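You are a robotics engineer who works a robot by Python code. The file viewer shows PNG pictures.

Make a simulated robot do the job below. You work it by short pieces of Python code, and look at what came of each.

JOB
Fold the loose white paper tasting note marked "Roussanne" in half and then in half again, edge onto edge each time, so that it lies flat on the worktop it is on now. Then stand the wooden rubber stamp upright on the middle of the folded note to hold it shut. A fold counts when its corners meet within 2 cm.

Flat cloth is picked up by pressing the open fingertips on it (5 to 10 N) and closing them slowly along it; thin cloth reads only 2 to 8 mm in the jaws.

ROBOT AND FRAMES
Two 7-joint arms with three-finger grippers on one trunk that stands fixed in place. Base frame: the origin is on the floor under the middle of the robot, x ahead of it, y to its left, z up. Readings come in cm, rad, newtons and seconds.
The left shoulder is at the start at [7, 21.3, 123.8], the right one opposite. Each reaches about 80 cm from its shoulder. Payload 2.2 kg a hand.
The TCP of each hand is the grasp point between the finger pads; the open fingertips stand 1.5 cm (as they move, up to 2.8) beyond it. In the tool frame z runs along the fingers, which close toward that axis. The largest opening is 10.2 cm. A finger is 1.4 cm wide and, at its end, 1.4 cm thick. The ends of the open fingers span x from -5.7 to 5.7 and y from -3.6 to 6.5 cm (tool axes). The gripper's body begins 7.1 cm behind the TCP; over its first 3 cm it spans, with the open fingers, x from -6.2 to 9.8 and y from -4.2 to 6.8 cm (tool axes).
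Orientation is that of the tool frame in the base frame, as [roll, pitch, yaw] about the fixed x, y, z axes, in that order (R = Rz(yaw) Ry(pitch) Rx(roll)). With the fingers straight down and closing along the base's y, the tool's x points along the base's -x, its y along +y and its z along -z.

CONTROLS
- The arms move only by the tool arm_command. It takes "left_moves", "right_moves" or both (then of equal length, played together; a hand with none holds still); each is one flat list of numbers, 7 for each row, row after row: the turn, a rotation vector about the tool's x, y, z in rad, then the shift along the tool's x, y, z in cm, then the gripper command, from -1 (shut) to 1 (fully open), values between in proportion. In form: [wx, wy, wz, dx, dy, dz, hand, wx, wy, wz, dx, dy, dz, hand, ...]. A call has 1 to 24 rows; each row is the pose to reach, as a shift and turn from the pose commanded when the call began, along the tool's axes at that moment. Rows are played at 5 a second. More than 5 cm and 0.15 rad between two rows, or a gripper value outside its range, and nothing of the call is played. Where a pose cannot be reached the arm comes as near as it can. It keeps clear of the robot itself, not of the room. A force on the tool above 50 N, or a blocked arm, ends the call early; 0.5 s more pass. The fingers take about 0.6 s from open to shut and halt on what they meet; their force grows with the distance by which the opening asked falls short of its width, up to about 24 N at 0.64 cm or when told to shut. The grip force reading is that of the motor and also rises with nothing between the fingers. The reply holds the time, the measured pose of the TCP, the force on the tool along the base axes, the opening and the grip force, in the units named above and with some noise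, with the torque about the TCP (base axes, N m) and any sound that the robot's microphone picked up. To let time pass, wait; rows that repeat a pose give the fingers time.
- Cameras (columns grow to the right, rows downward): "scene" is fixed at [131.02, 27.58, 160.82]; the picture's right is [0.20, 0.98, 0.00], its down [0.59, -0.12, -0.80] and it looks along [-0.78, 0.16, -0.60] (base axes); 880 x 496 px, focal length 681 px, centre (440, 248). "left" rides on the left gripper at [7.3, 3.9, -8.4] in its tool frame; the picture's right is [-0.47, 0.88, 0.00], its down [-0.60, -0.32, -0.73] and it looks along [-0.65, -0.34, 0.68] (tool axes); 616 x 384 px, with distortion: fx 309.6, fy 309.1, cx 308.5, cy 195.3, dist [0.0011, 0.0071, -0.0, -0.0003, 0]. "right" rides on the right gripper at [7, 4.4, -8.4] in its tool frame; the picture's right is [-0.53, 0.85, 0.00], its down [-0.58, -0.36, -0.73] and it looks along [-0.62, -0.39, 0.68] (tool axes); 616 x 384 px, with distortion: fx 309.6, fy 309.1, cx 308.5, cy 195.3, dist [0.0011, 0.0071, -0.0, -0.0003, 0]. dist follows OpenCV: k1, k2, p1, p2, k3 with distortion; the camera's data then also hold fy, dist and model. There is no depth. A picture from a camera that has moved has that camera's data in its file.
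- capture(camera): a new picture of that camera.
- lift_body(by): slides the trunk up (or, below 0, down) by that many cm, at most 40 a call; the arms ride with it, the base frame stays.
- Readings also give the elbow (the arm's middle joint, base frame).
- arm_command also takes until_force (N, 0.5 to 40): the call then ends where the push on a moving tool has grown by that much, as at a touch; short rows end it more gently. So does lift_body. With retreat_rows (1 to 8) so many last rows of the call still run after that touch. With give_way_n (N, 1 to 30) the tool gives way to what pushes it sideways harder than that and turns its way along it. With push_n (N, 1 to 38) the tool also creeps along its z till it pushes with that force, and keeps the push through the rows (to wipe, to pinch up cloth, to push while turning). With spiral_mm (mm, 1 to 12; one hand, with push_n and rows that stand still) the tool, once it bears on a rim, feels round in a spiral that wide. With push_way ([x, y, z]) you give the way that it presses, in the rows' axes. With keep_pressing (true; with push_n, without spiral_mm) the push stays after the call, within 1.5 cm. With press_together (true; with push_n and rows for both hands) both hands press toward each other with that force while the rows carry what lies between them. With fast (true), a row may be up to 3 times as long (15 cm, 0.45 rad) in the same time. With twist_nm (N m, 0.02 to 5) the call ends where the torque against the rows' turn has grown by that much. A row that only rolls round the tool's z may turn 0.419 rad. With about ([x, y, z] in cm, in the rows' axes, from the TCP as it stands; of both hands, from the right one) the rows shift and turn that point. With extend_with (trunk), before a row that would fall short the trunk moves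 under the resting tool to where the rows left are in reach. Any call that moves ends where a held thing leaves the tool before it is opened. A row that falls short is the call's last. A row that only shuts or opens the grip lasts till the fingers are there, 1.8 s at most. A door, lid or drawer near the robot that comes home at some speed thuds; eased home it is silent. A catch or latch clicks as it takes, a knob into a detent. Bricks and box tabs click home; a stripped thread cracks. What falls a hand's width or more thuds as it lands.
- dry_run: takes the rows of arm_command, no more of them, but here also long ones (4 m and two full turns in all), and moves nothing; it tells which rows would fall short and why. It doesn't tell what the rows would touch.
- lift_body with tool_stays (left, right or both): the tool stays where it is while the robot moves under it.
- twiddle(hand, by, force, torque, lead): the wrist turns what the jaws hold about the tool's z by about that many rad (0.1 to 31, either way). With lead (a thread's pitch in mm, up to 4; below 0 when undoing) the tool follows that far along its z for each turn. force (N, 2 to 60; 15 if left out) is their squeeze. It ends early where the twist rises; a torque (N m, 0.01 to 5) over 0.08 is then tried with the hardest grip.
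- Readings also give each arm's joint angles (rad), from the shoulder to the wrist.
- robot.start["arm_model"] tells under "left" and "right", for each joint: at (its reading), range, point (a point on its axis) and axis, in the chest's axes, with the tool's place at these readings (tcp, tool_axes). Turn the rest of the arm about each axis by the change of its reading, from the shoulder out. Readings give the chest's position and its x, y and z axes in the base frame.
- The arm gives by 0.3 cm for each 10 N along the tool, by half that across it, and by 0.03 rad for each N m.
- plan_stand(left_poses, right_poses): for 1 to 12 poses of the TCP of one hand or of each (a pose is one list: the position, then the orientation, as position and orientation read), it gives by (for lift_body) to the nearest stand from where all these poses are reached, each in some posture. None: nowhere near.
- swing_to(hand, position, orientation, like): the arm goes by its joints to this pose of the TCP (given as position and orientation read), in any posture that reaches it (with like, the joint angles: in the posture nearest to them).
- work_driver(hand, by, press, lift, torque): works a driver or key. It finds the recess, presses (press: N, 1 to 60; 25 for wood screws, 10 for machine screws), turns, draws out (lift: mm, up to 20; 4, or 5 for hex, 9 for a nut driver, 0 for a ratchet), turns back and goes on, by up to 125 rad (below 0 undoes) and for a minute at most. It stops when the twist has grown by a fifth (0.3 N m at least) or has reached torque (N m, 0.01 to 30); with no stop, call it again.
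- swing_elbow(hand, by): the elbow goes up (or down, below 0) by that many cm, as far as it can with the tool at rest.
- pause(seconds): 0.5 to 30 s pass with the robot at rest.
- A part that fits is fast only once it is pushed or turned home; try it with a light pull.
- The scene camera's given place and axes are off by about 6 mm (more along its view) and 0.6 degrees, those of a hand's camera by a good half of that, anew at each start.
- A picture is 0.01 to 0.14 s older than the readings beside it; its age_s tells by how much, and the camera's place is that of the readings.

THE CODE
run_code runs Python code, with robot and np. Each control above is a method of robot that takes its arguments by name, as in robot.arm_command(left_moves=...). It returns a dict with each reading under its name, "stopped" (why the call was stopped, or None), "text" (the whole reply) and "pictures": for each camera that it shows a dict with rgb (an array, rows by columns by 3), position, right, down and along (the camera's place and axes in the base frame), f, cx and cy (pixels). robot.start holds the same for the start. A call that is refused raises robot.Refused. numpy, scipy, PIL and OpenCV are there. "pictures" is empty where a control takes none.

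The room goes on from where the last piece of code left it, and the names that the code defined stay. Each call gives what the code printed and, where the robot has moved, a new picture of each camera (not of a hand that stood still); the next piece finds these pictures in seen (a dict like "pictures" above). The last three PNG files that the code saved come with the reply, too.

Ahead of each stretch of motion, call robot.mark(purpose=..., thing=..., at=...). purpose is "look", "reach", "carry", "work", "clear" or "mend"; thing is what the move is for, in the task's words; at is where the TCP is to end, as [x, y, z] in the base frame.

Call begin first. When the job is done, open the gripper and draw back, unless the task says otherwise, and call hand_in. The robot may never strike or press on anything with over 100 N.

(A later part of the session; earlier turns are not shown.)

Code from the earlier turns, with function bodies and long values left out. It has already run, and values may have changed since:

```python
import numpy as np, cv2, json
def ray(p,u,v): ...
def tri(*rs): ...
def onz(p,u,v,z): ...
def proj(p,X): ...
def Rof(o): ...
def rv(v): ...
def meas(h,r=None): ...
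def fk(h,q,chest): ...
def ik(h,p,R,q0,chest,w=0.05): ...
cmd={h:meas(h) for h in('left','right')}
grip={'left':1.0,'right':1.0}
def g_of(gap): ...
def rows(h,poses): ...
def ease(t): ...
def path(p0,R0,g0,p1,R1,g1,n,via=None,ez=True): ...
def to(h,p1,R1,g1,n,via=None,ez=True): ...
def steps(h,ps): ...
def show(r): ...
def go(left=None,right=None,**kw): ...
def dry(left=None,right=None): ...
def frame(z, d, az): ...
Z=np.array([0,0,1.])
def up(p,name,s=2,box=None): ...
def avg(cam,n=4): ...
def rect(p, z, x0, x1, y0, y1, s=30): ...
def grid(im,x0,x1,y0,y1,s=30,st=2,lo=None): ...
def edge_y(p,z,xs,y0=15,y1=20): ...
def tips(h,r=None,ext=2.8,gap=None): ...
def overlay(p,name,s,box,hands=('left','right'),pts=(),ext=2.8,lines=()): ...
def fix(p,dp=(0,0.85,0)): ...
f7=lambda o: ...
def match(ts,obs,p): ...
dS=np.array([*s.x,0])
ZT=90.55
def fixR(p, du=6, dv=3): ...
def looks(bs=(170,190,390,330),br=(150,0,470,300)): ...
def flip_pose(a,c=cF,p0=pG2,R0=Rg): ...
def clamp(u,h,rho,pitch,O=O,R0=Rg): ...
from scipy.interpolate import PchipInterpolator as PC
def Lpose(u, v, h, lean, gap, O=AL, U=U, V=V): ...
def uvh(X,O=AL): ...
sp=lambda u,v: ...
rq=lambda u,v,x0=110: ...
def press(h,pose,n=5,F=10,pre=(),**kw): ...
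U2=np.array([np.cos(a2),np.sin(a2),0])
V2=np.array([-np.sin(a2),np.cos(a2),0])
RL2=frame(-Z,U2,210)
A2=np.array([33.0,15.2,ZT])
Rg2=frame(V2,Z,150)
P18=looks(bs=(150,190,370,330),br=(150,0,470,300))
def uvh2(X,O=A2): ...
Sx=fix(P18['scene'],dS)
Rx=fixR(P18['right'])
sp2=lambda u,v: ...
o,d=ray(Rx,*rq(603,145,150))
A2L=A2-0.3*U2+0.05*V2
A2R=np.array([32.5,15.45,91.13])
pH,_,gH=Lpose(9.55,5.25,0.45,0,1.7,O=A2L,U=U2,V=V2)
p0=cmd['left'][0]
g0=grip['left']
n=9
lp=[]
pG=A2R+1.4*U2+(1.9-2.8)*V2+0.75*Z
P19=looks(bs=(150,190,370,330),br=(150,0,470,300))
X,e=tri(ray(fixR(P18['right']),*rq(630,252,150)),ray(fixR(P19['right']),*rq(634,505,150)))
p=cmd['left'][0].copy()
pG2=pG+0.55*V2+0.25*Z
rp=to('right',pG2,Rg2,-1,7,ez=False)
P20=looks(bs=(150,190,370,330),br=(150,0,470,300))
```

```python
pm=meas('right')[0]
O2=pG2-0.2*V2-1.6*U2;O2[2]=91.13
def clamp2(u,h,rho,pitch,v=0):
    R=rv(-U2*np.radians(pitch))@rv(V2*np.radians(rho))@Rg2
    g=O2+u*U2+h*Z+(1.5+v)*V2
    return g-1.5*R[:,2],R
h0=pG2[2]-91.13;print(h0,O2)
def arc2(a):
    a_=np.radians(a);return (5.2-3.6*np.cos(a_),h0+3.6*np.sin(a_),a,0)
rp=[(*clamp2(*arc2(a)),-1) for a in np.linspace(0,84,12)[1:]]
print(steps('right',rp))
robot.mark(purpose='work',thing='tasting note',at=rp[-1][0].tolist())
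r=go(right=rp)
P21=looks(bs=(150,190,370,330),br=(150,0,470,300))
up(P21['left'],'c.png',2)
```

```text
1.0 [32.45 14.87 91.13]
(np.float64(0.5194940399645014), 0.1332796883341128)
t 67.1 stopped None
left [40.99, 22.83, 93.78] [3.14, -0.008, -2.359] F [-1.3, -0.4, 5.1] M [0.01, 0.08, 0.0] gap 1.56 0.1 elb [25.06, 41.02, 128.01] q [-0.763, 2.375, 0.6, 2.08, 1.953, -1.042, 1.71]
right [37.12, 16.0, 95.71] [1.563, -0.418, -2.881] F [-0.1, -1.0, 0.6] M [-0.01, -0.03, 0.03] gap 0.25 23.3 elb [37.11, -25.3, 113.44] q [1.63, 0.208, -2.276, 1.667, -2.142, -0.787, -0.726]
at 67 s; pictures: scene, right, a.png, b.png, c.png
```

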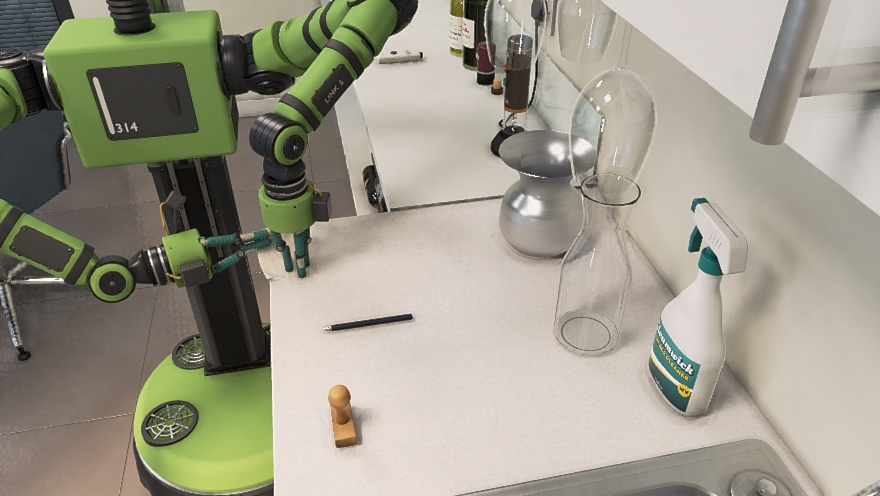

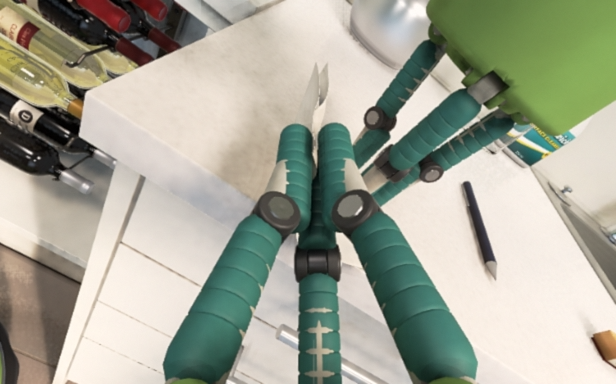

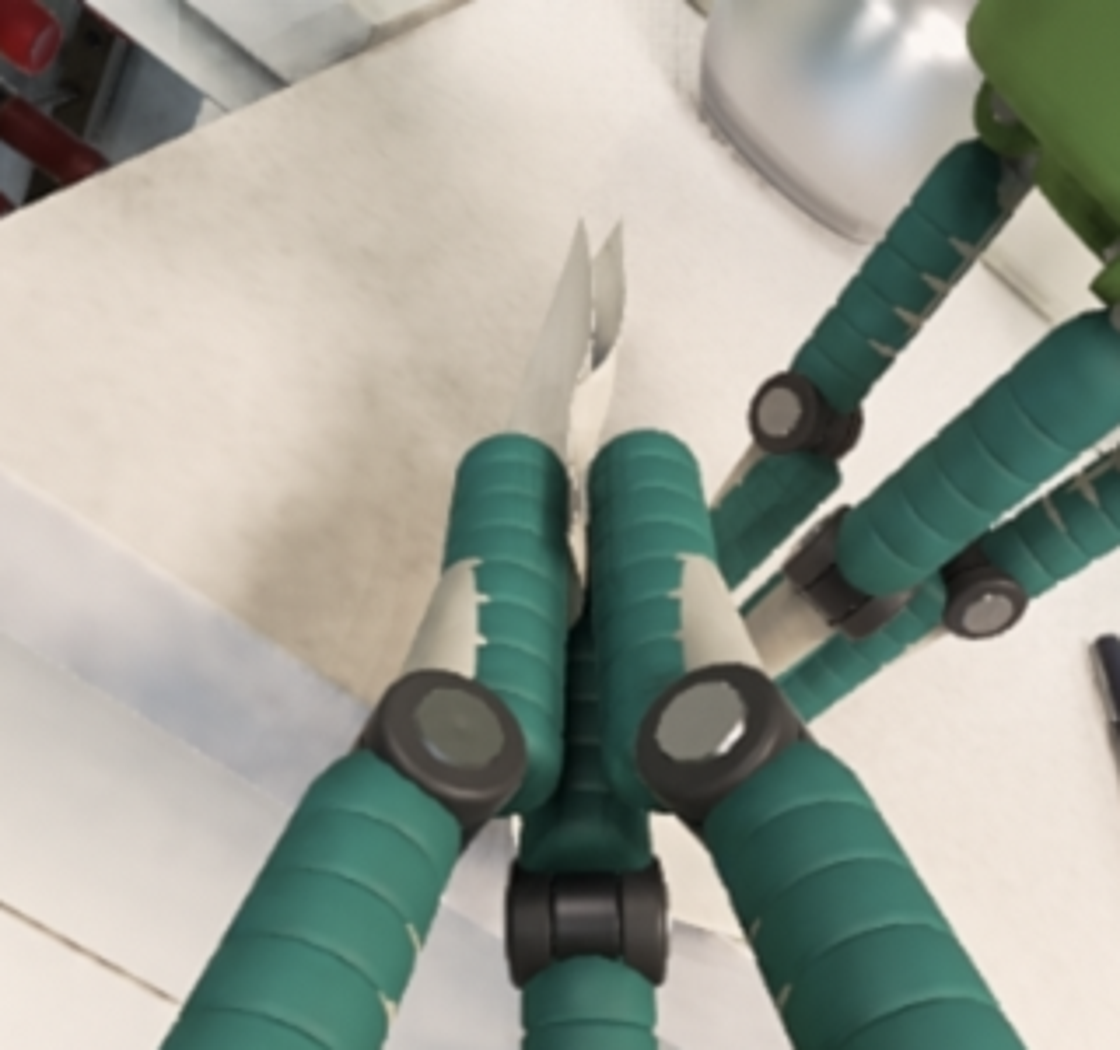

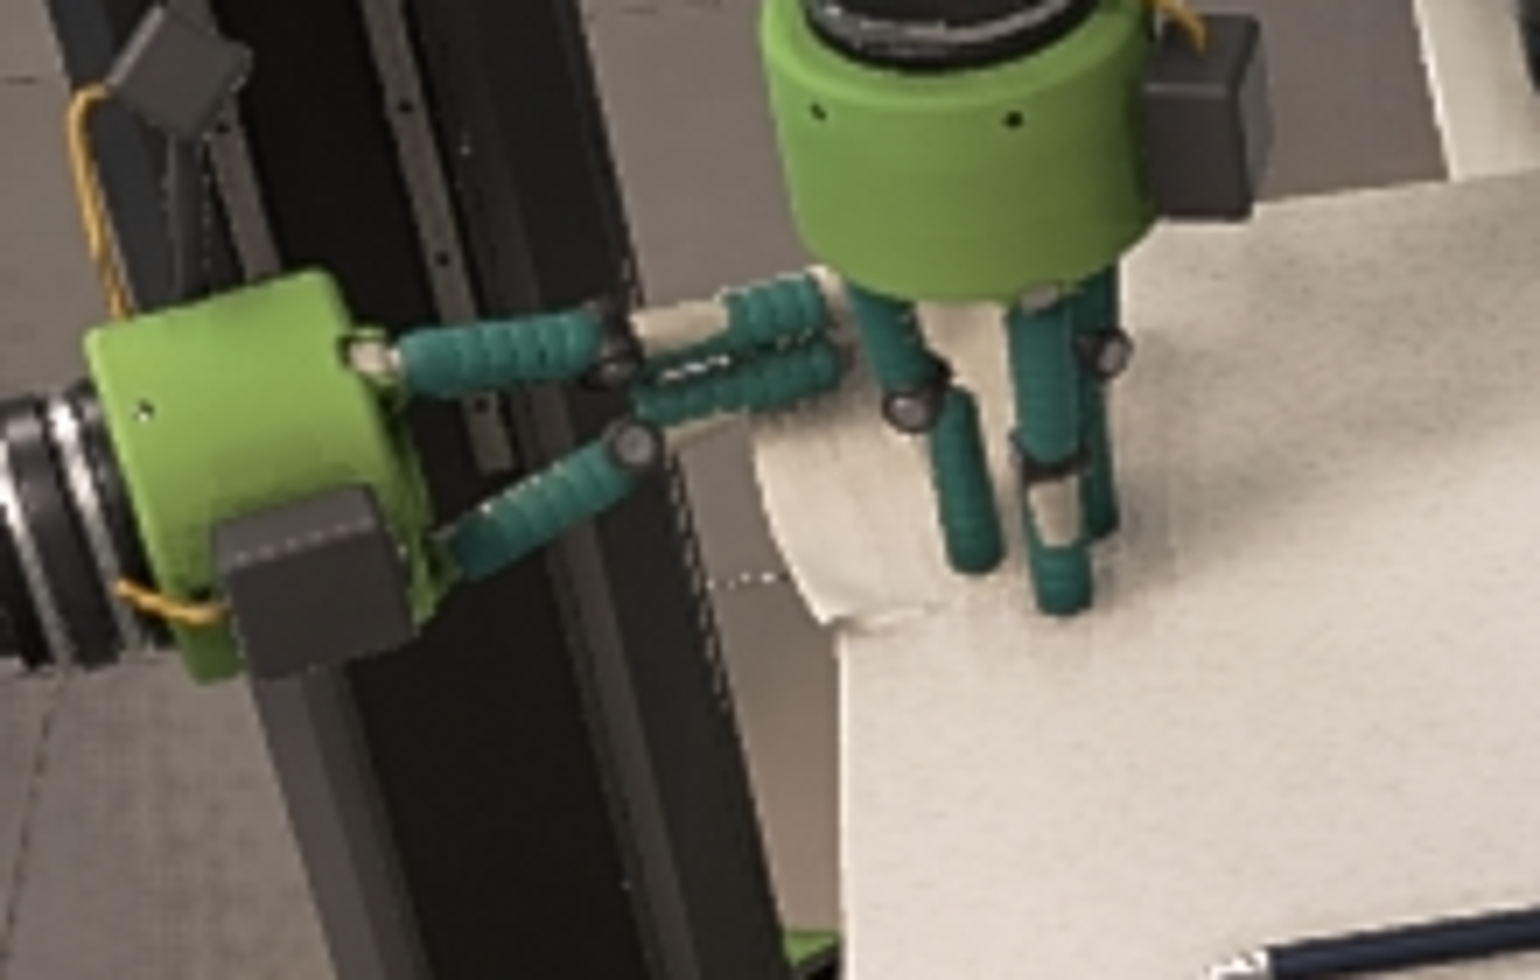

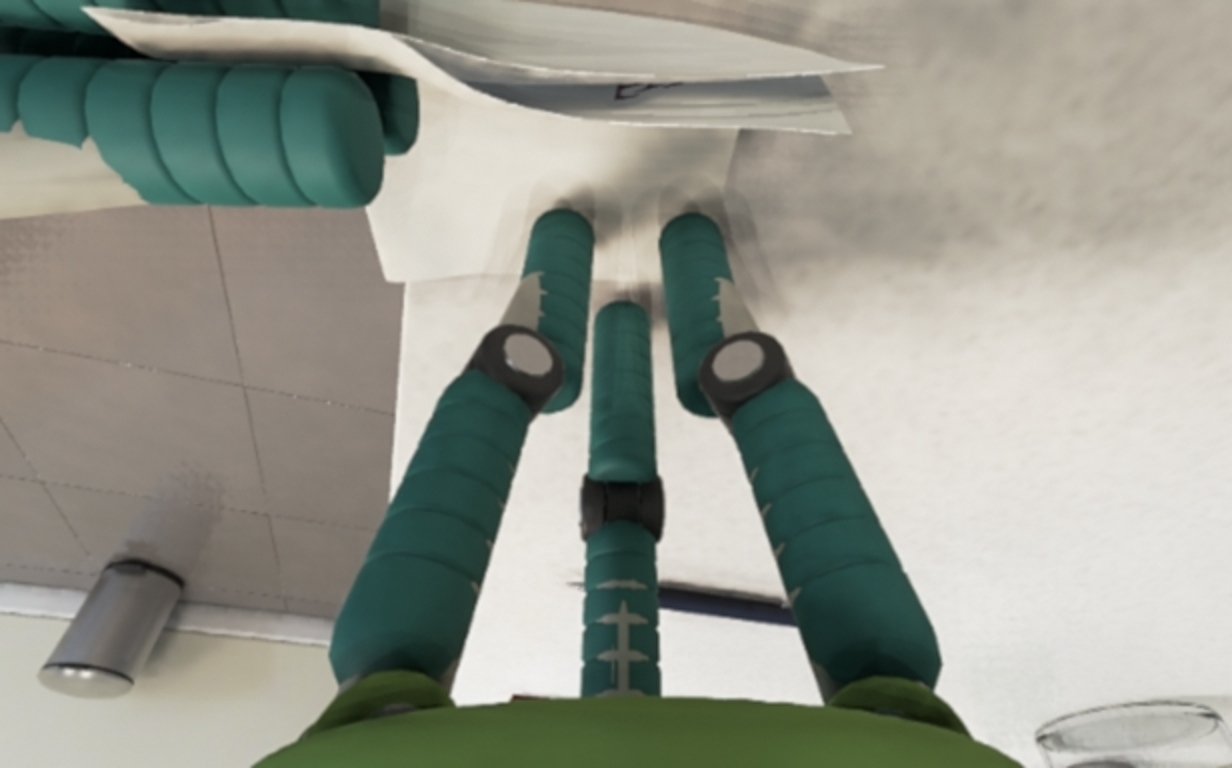

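```python
s=arc2(84)
f=PC([0,3,6,8],[list(s),[6.1,4.3,106,1.5],[6.85,3.3,122,3.5],[7.15,2.55,129,5]])
rp=[(*clamp2(*f(i)),-1) for i in range(1,9)]
print(steps('right',rp))
robot.mark(purpose='work',thing='tasting note',at=rp[-1][0].tolist())
r=go(right=rp)
P22=looks(bs=(150,190,370,330),br=(150,0,470,300))
up(P22['left'],'c.png',2)
```

```text
(np.float64(0.4898066160337397), 0.14045530662012026)
t 69.3 stopped None
left [41.0, 22.84, 93.78] [3.14, -0.008, -2.359] F [-0.2, 0.4, 4.6] M [0.03, 0.08, -0.01] gap 1.56 0.0 elb [25.06, 41.02, 128.01] q [-0.763, 2.375, 0.6, 2.08, 1.953, -1.042, 1.712]
right [39.52, 16.59, 93.71] [1.8, -1.197, -3.099] F [0.4, -1.0, 0.2] M [0.01, -0.02, 0.04] gap 0.19 24.4 elb [37.08, -23.96, 113.14] q [1.635, 0.159, -2.293, 1.557, -2.22, -0.764, 0.176]
at 70 s; pictures: scene, right, a.png, b.png, c.png
```

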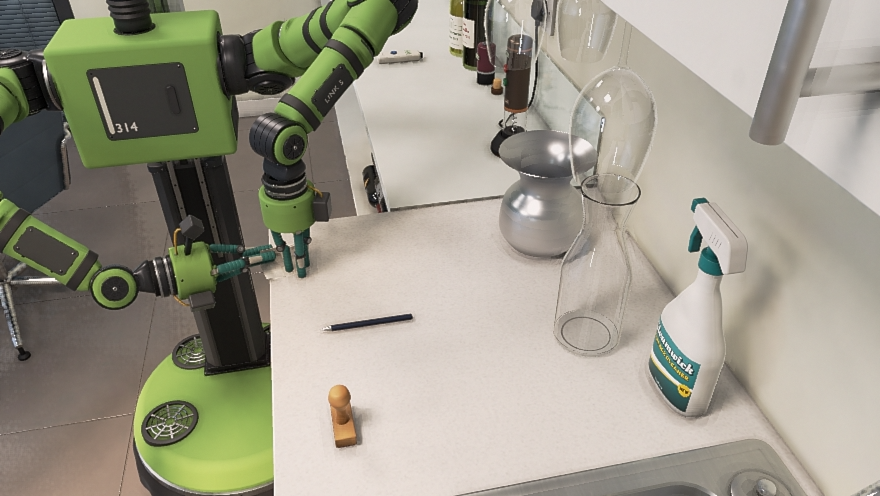

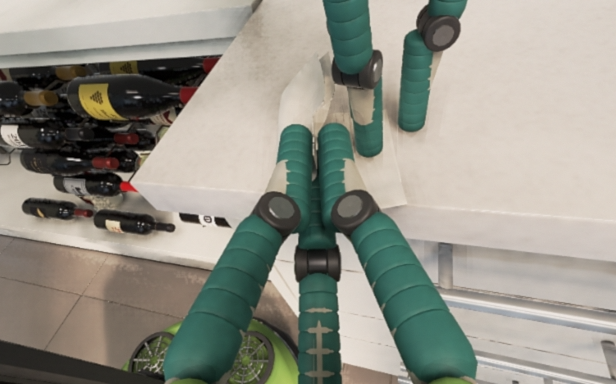

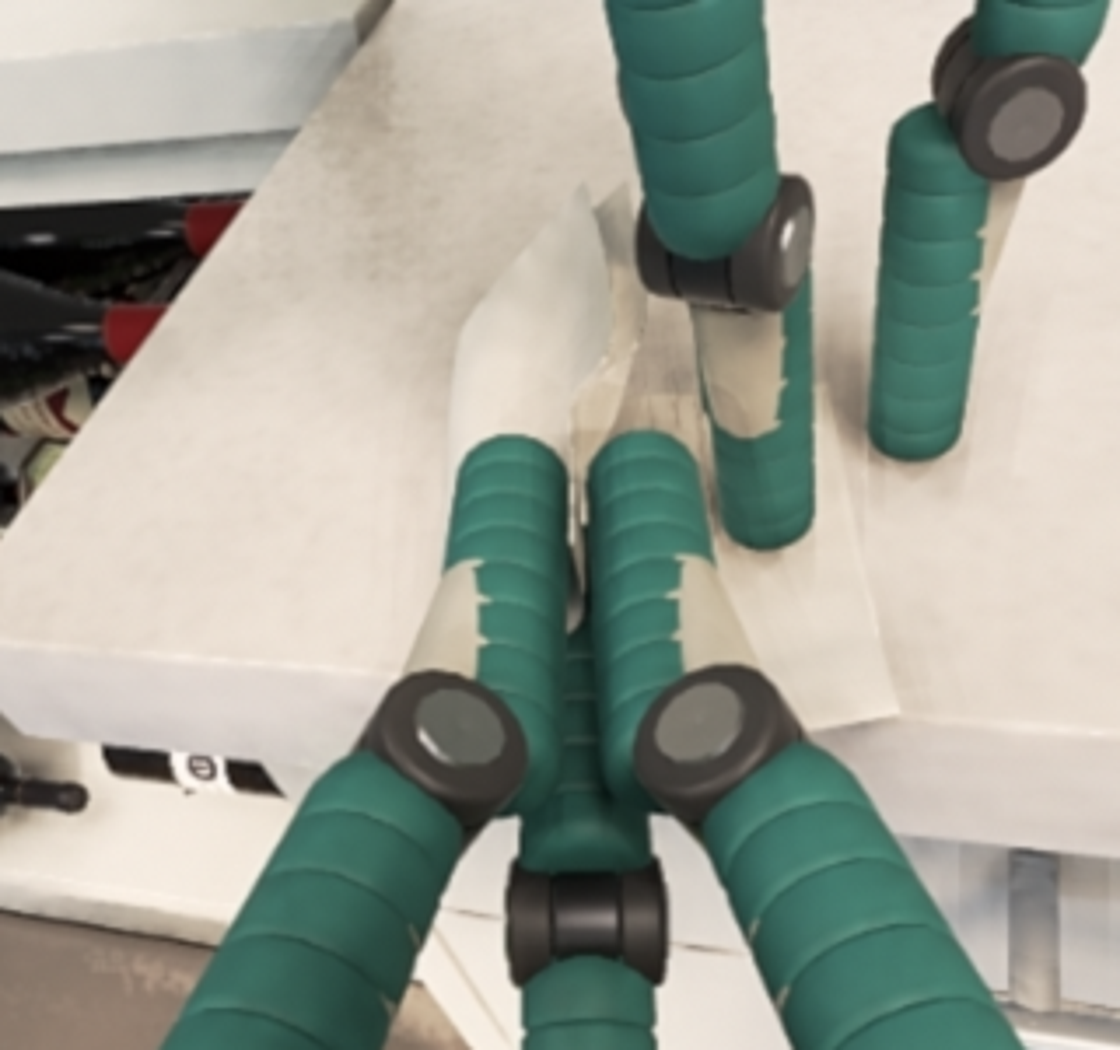

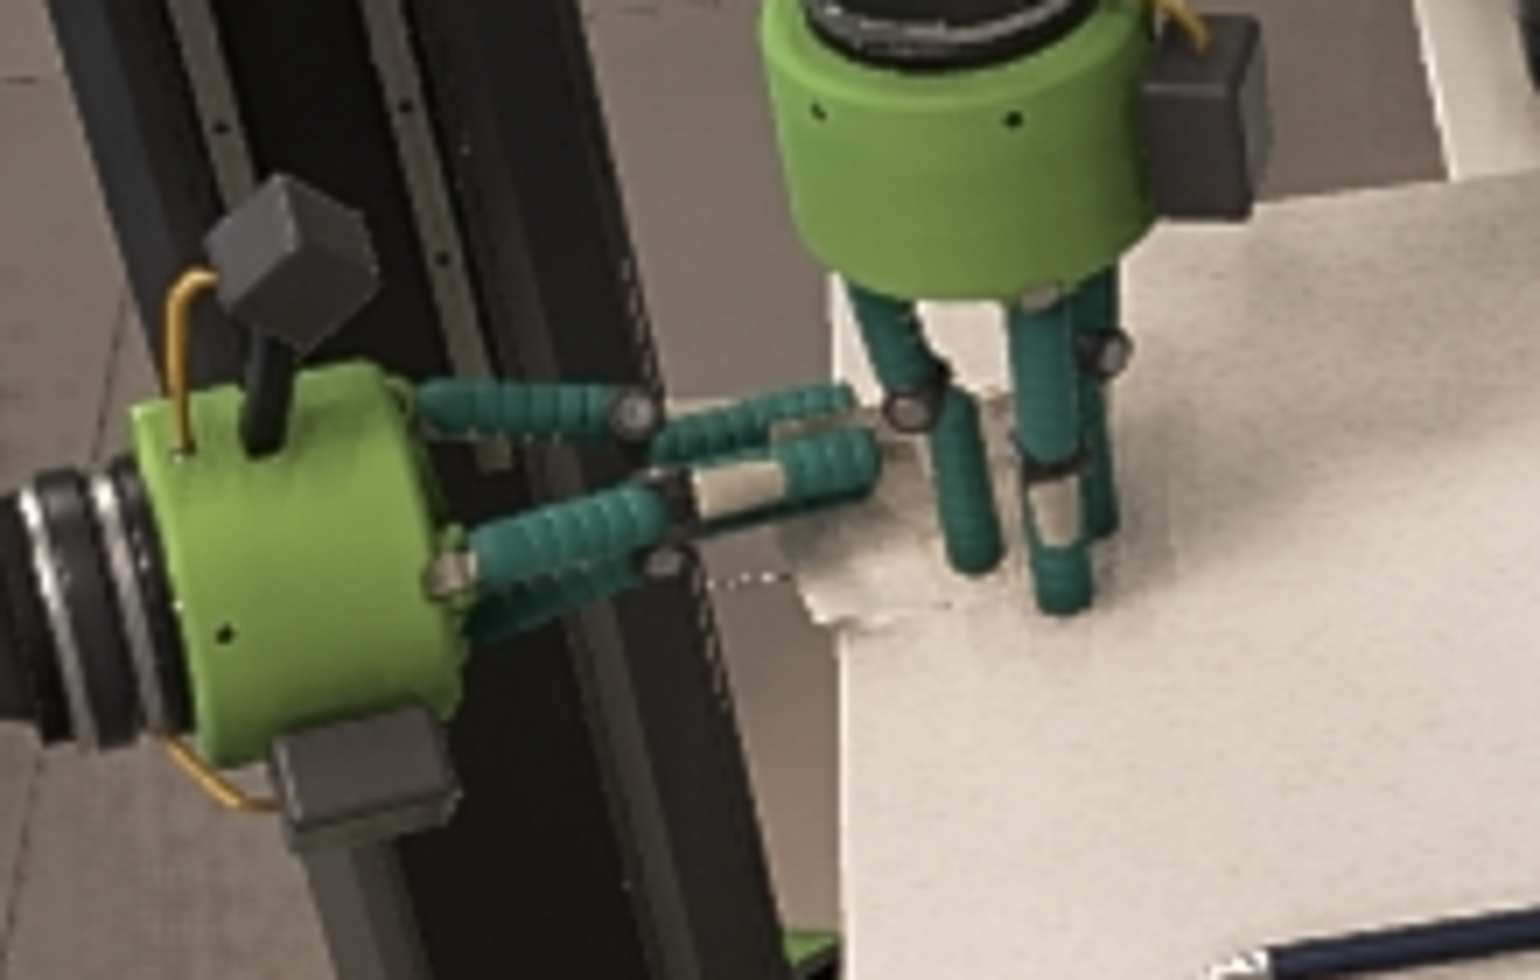

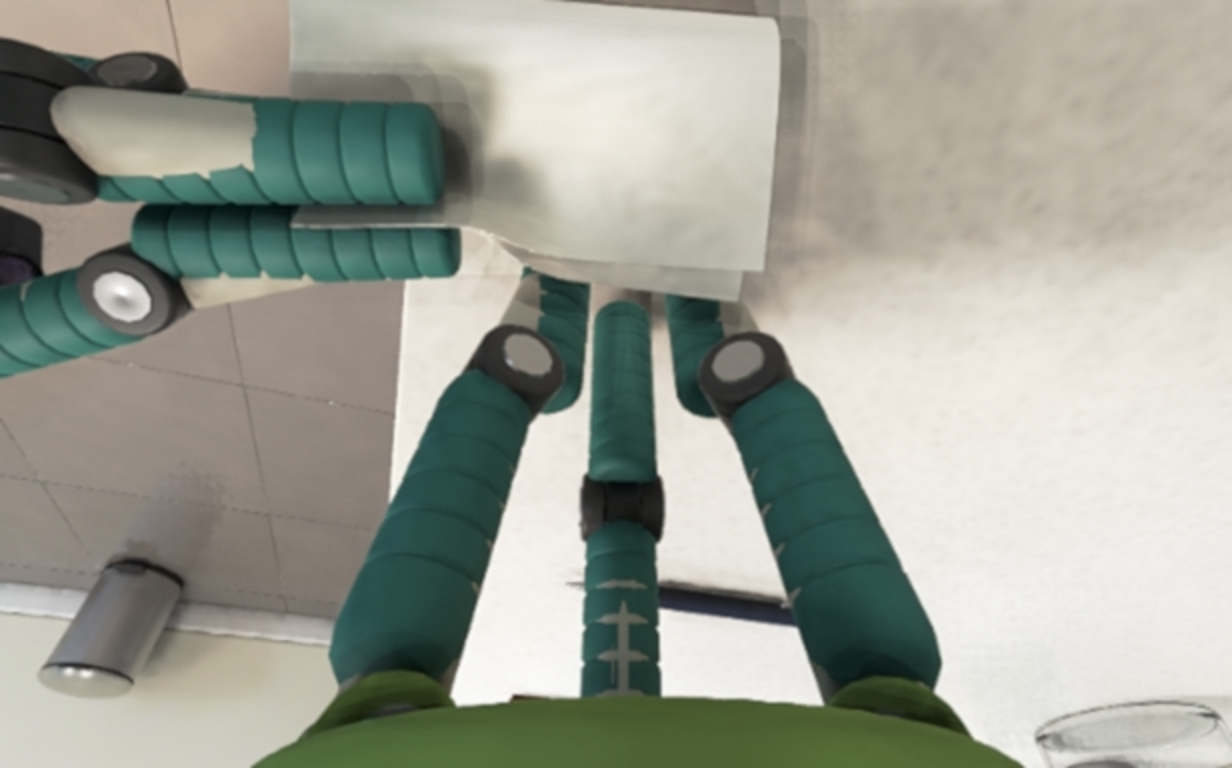

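```python
Rx=fixR(P22['right']);Sx=fix(P22['scene'],dS)
uo=lambda X:np.array([(X-O2)@U2,(X-O2)@V2,X[2]-ZT])
rB=ray(Rx,*rq(898,715,150))
X,e=tri(rB,ray(Sx,*sp2(825,622)));print('B2 r+s',uo(X),e)
X,e=tri(rB,ray(P21['left'],386/2-.5,280/2-.5));print('B2 r+l',uo(X),e)
X,e=tri(ray(Rx,*rq(575,630,150)),ray(P22['left'],292/2-.5,225/2-.5));print('A2 r+l',uo(X),e)
X,e=tri(ray(Sx,*sp2(772,425)),ray(P22['left'],292/2-.5,225/2-.5));print('A2 s+l',uo(X),e)
for a,b in(((585,182),(764,270)),((627,180),(739,300))):
    X,e=tri(ray(Rx,*rq(*a,150)),ray(P22['left'],b[0]/2-.5,b[1]/2-.5));print('far',uo(X),e)
print('far bottom',uo(onz(Rx,*rq(822,382,150),ZT+.1)))
print('TCP',uo(meas('right')[0]),[uo(t) for t in tips('left',gap=1.7)])
```

```text
B2 r+s [10.66  0.17  0.57] [np.float64(0.07269132034626821), np.float64(0.07269132034628757)]
B2 r+l [10.68  0.29  0.56] [np.float64(0.034858769328761245), np.float64(0.03485876932877692)]
A2 r+l [7.28 0.22 3.36] [np.float64(0.3289764086148732), np.float64(0.32897640861488053)]
A2 s+l [7.33 0.42 3.79] [np.float64(0.13379331486150192), np.float64(0.1337933148615071)]
far [7.54 7.5  4.38] [np.float64(0.08956180944590335), np.float64(0.08956180944588163)]
far [8.12 7.25 4.39] [np.float64(0.11580284102198977), np.float64(0.11580284102197674)]
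far bottom [10.96  7.68  0.1 ]
TCP [ 7.28 -0.17  3.16] [array([9.53, 6.83, 0.43]), array([11.85,  5.48,  0.42]), array([9.52, 4.14, 0.44])]
at 70 s; pictures: none, as the robot has not moved
```

```python
p,R=clamp2(7.5,2.15,130,5)
robot.mark(purpose='work',thing='tasting note',at=(p-0.4*Z).tolist())
r=go(right=[(p,R,-1)]*6,push_n=4.5,push_way=(cmd['right'][1].T@-Z).tolist(),keep_pressing=True)
print('TCP',uo(meas('right')[0]))
P23=looks(bs=(150,190,370,330),br=(150,0,470,300))
up(P23['left'],'c.png',2)
```

```text
t 71.7 stopped None
left [41.0, 22.83, 93.78] [-3.141, -0.004, -2.357] F [-0.5, 0.4, 5.0] M [-0.01, 0.03, 0.05] gap 1.56 0.0 elb [25.06, 41.02, 128.01] q [-0.763, 2.375, 0.6, 2.08, 1.951, -1.04, 1.712]
right [39.69, 16.68, 92.84] [1.797, -1.213, -3.096] F [0.8, -0.3, 4.2] M [0.2, 0.06, 0.02] gap 0.19 26.2 elb [37.11, -23.66, 112.7] q [1.613, 0.141, -2.306, 1.515, -2.227, -0.791, 0.197]
TCP [ 7.46 -0.12  2.29]
at 73 s; pictures: scene, right, a.png, b.png, c.png
```

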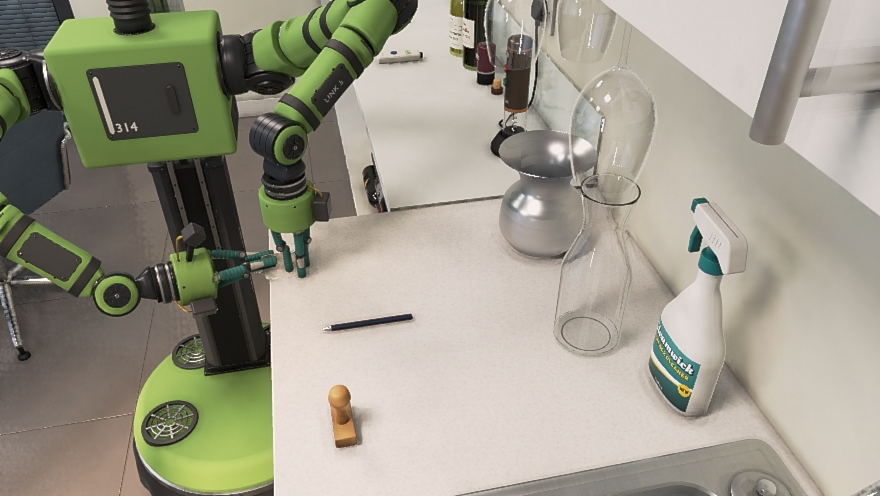

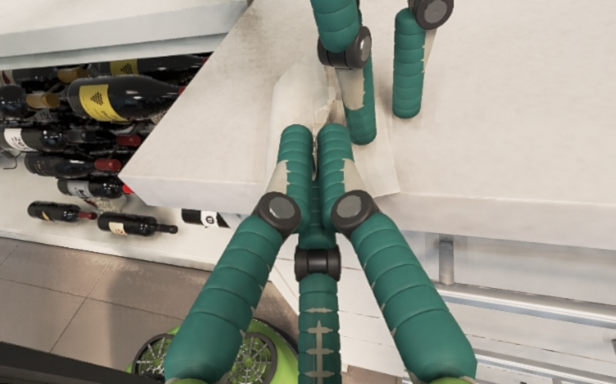

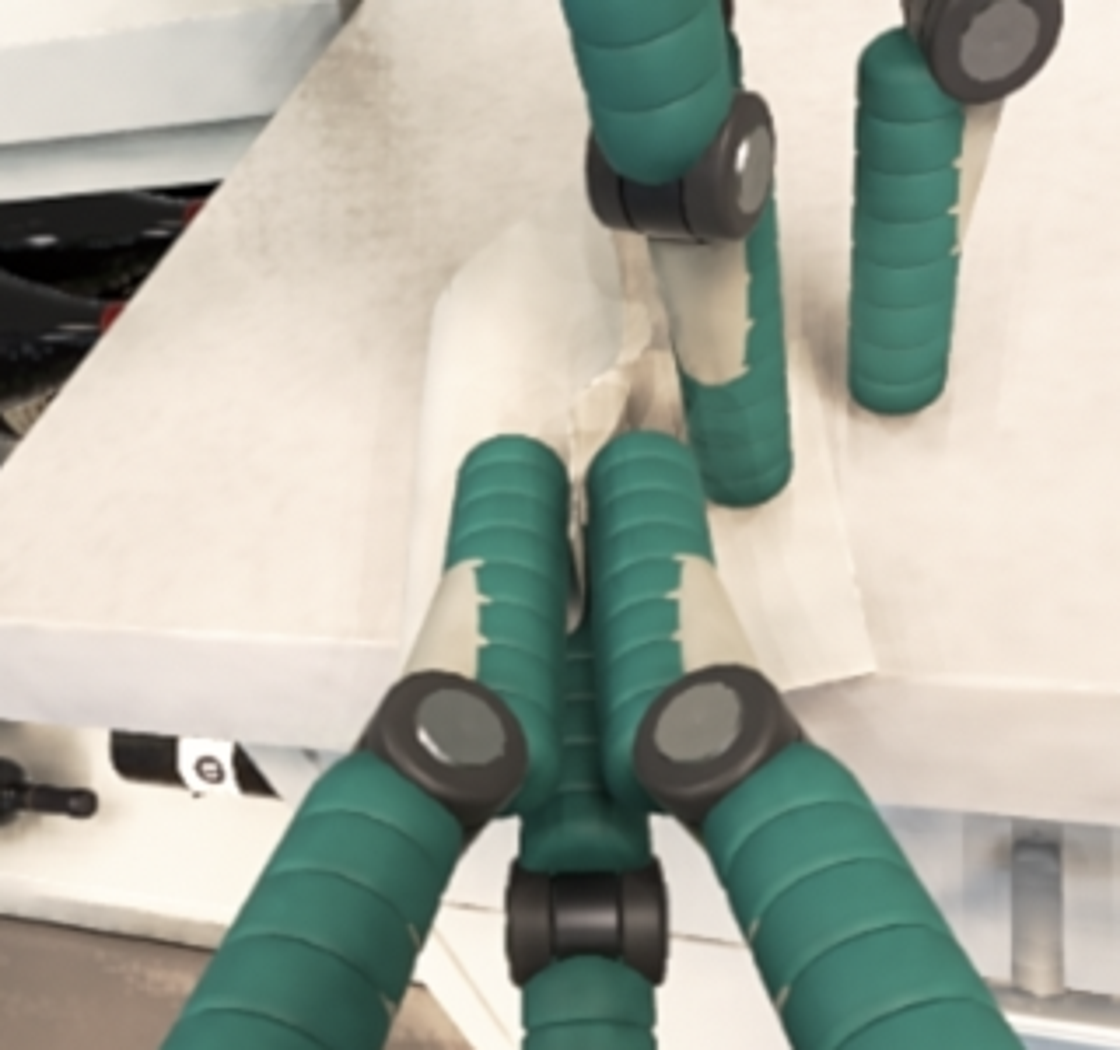

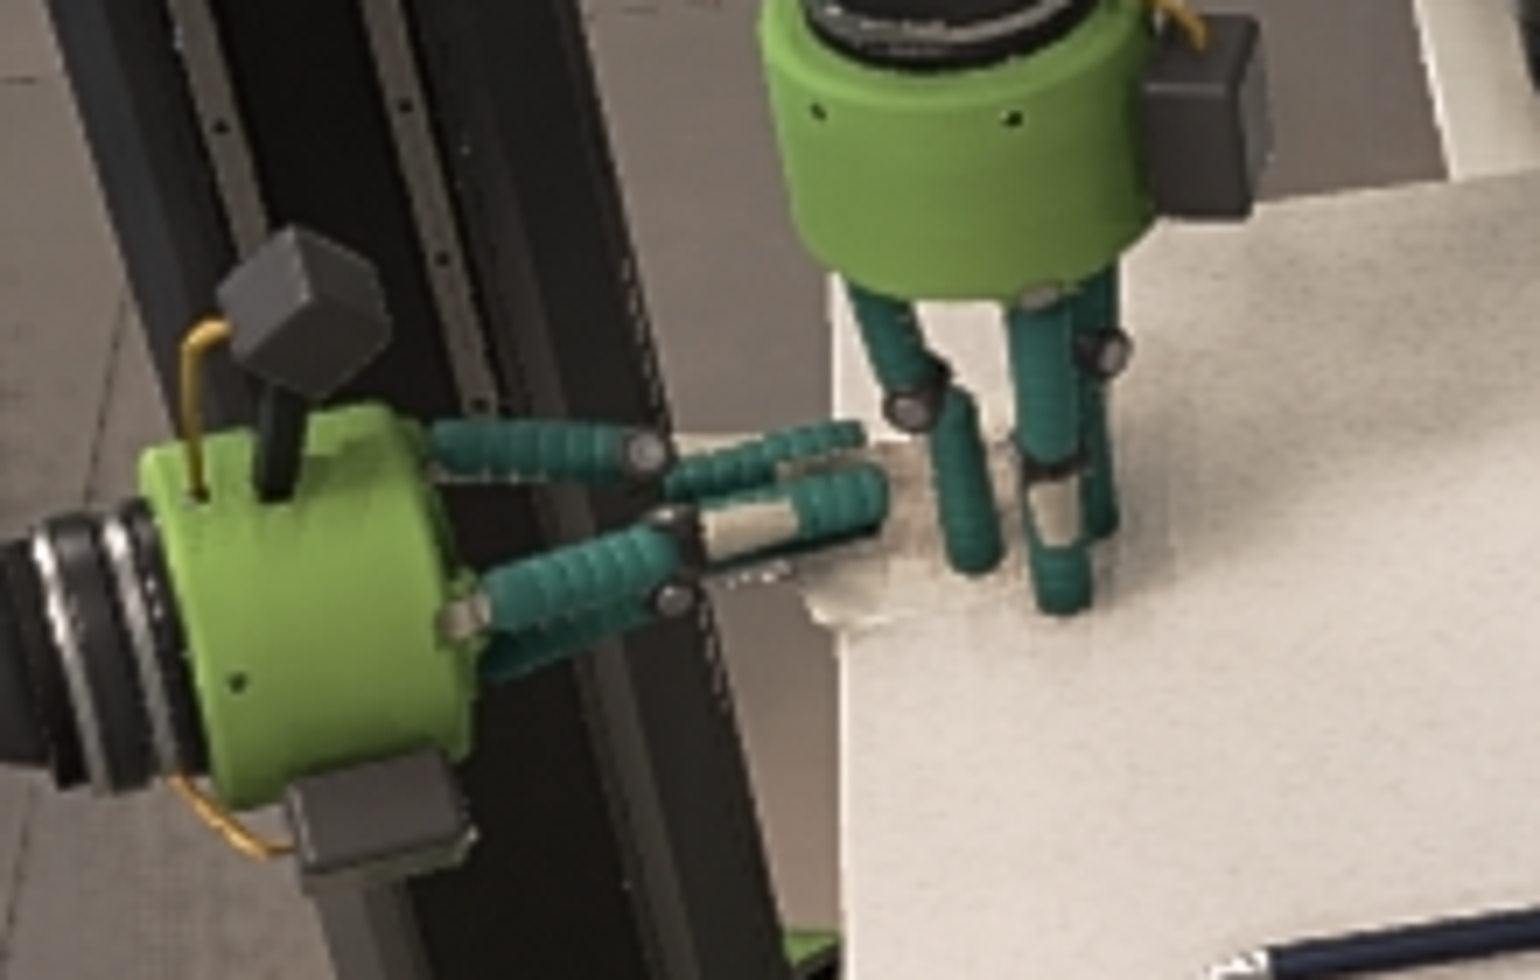

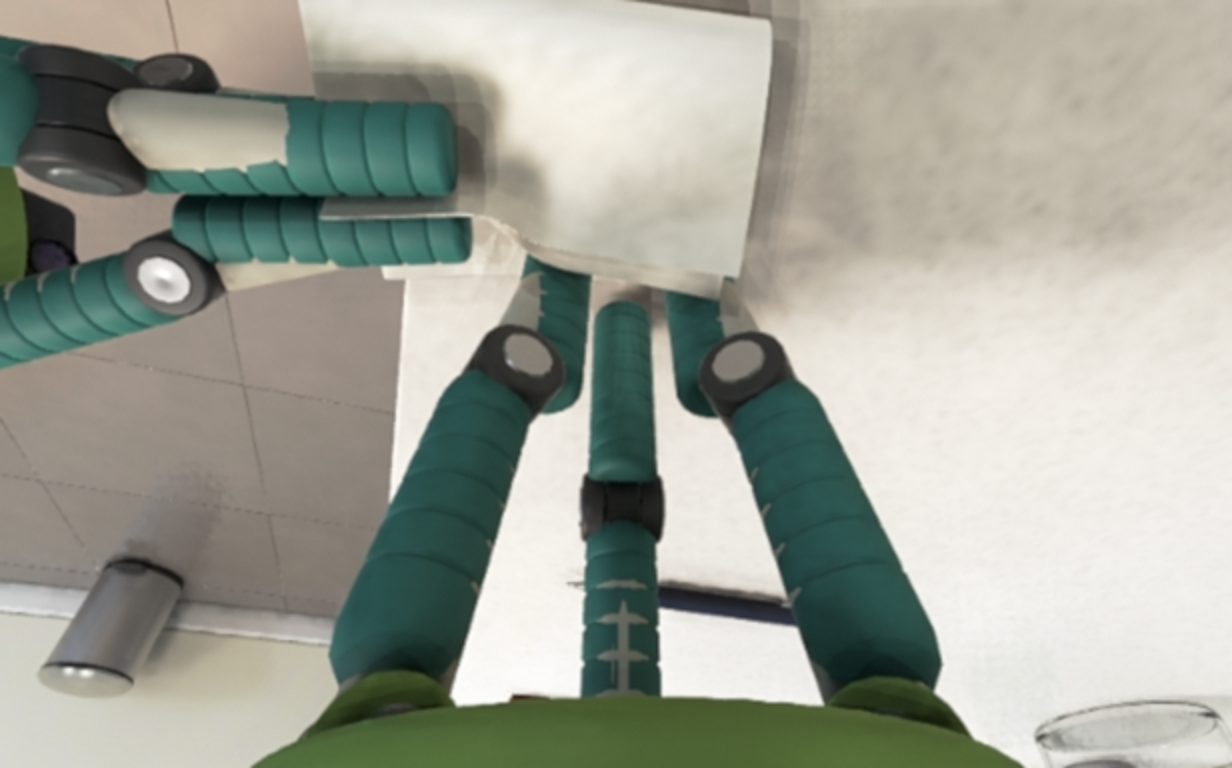

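```python
L2=lambda u,v,h,lean,gap:Lpose(u,v,h,lean,gap,O=A2L,U=U2,V=V2)
cmd['left']=(meas('left')[0],RL2)
pm=uvh2(cmd['left'][0]-0.78*U2,A2L);print(pm)
f=PC([0,2,4,7,10],[[pm[0],pm[1],0,0,1.7],[pm[0]+.8,pm[1],1.2,0,1.7],[pm[0]+1.1,5.4,3.8,2,1.7],[9.3,5.5,5.2,9,1.7],[7.4,5.5,4.4,14,1.7]])
lp=[L2(*f(i)) for i in range(1,11)]
print(steps('left',lp))
robot.mark(purpose='reach',thing='tasting note',at=lp[-1][0].tolist())
r=go(lp)
Q=avg('scene',3);up(Q,'d.png',7,(150,190,370,330))
p0,R0=meas('right')[0],cmd['right'][1];cmd['right']=(p0,R0)
cI=p0+R0@np.array([.79*np.cos(np.radians(210)),.79*np.sin(np.radians(210)),2.2])
ax=R0[:,2];rp=[]
for a in np.radians(np.linspace(0,50,8)[1:]):
    Ra=rv(ax*a);rp.append((cI+Ra@(p0-cI)+0.78*a*U2,Ra@R0,-1))
print(uo(rp[-1][0]),steps('right',rp))
robot.mark(purpose='work',thing='tasting note',at=rp[-1][0].tolist())
r=go(right=rp+[rp[-1]],push_n=4.5,push_way=(cmd['right'][1].T@-Z).tolist(),keep_pressing=True)
print('TCP',uo(meas('right')[0]))
P24=looks(bs=(150,190,370,330),br=(110,0,430,300))
up(P24['left'],'c.png',2)
```

```text
[9.22 5.25 3.23]
(np.float64(1.3492679454064078), 0.04599363730283596)
t 75.8 stopped None
left [38.62, 22.47, 98.12] [-3.017, 0.208, -2.346] F [0.7, 0.2, 0.4] M [-0.03, 0.01, 0.02] gap 1.56 0.0 elb [19.84, 41.88, 131.6] q [-0.503, 2.34, 0.552, 2.367, 1.73, -1.016, 2.007]
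right [39.69, 16.69, 92.84] [1.795, -1.214, -3.091] F [0.0, -0.4, 4.2] M [-0.05, -0.02, 0.0] gap 0.17 21.8 elb [37.11, -23.66, 112.7] q [1.613, 0.143, -2.304, 1.515, -2.227, -0.792, 0.197]
[ 8.69 -0.15  1.91] (np.float64(0.19429187909592227), 0.12466637514245234)
t 78.2 stopped None
left [38.76, 22.52, 98.18] [-3.017, 0.208, -2.346] F [0.2, 0.2, -0.5] M [-0.01, 0.01, 0.03] gap 1.56 0.0 elb [19.84, 41.88, 131.6] q [-0.506, 2.34, 0.55, 2.365, 1.728, -1.014, 2.005]
right [40.82, 17.04, 92.35] [-1.716, -1.043, 0.38] F [0.5, -0.7, 7.7] M [0.25, 0.05, -0.03] gap 0.17 24.0 elb [37.56, -21.05, 113.99] q [1.662, 0.049, -2.435, 1.445, -2.077, -0.911, 1.023]
TCP [ 8.65 -0.07  1.8 ]
at 79 s; pictures: scene, right, left, a.png, b.png, c.png
```

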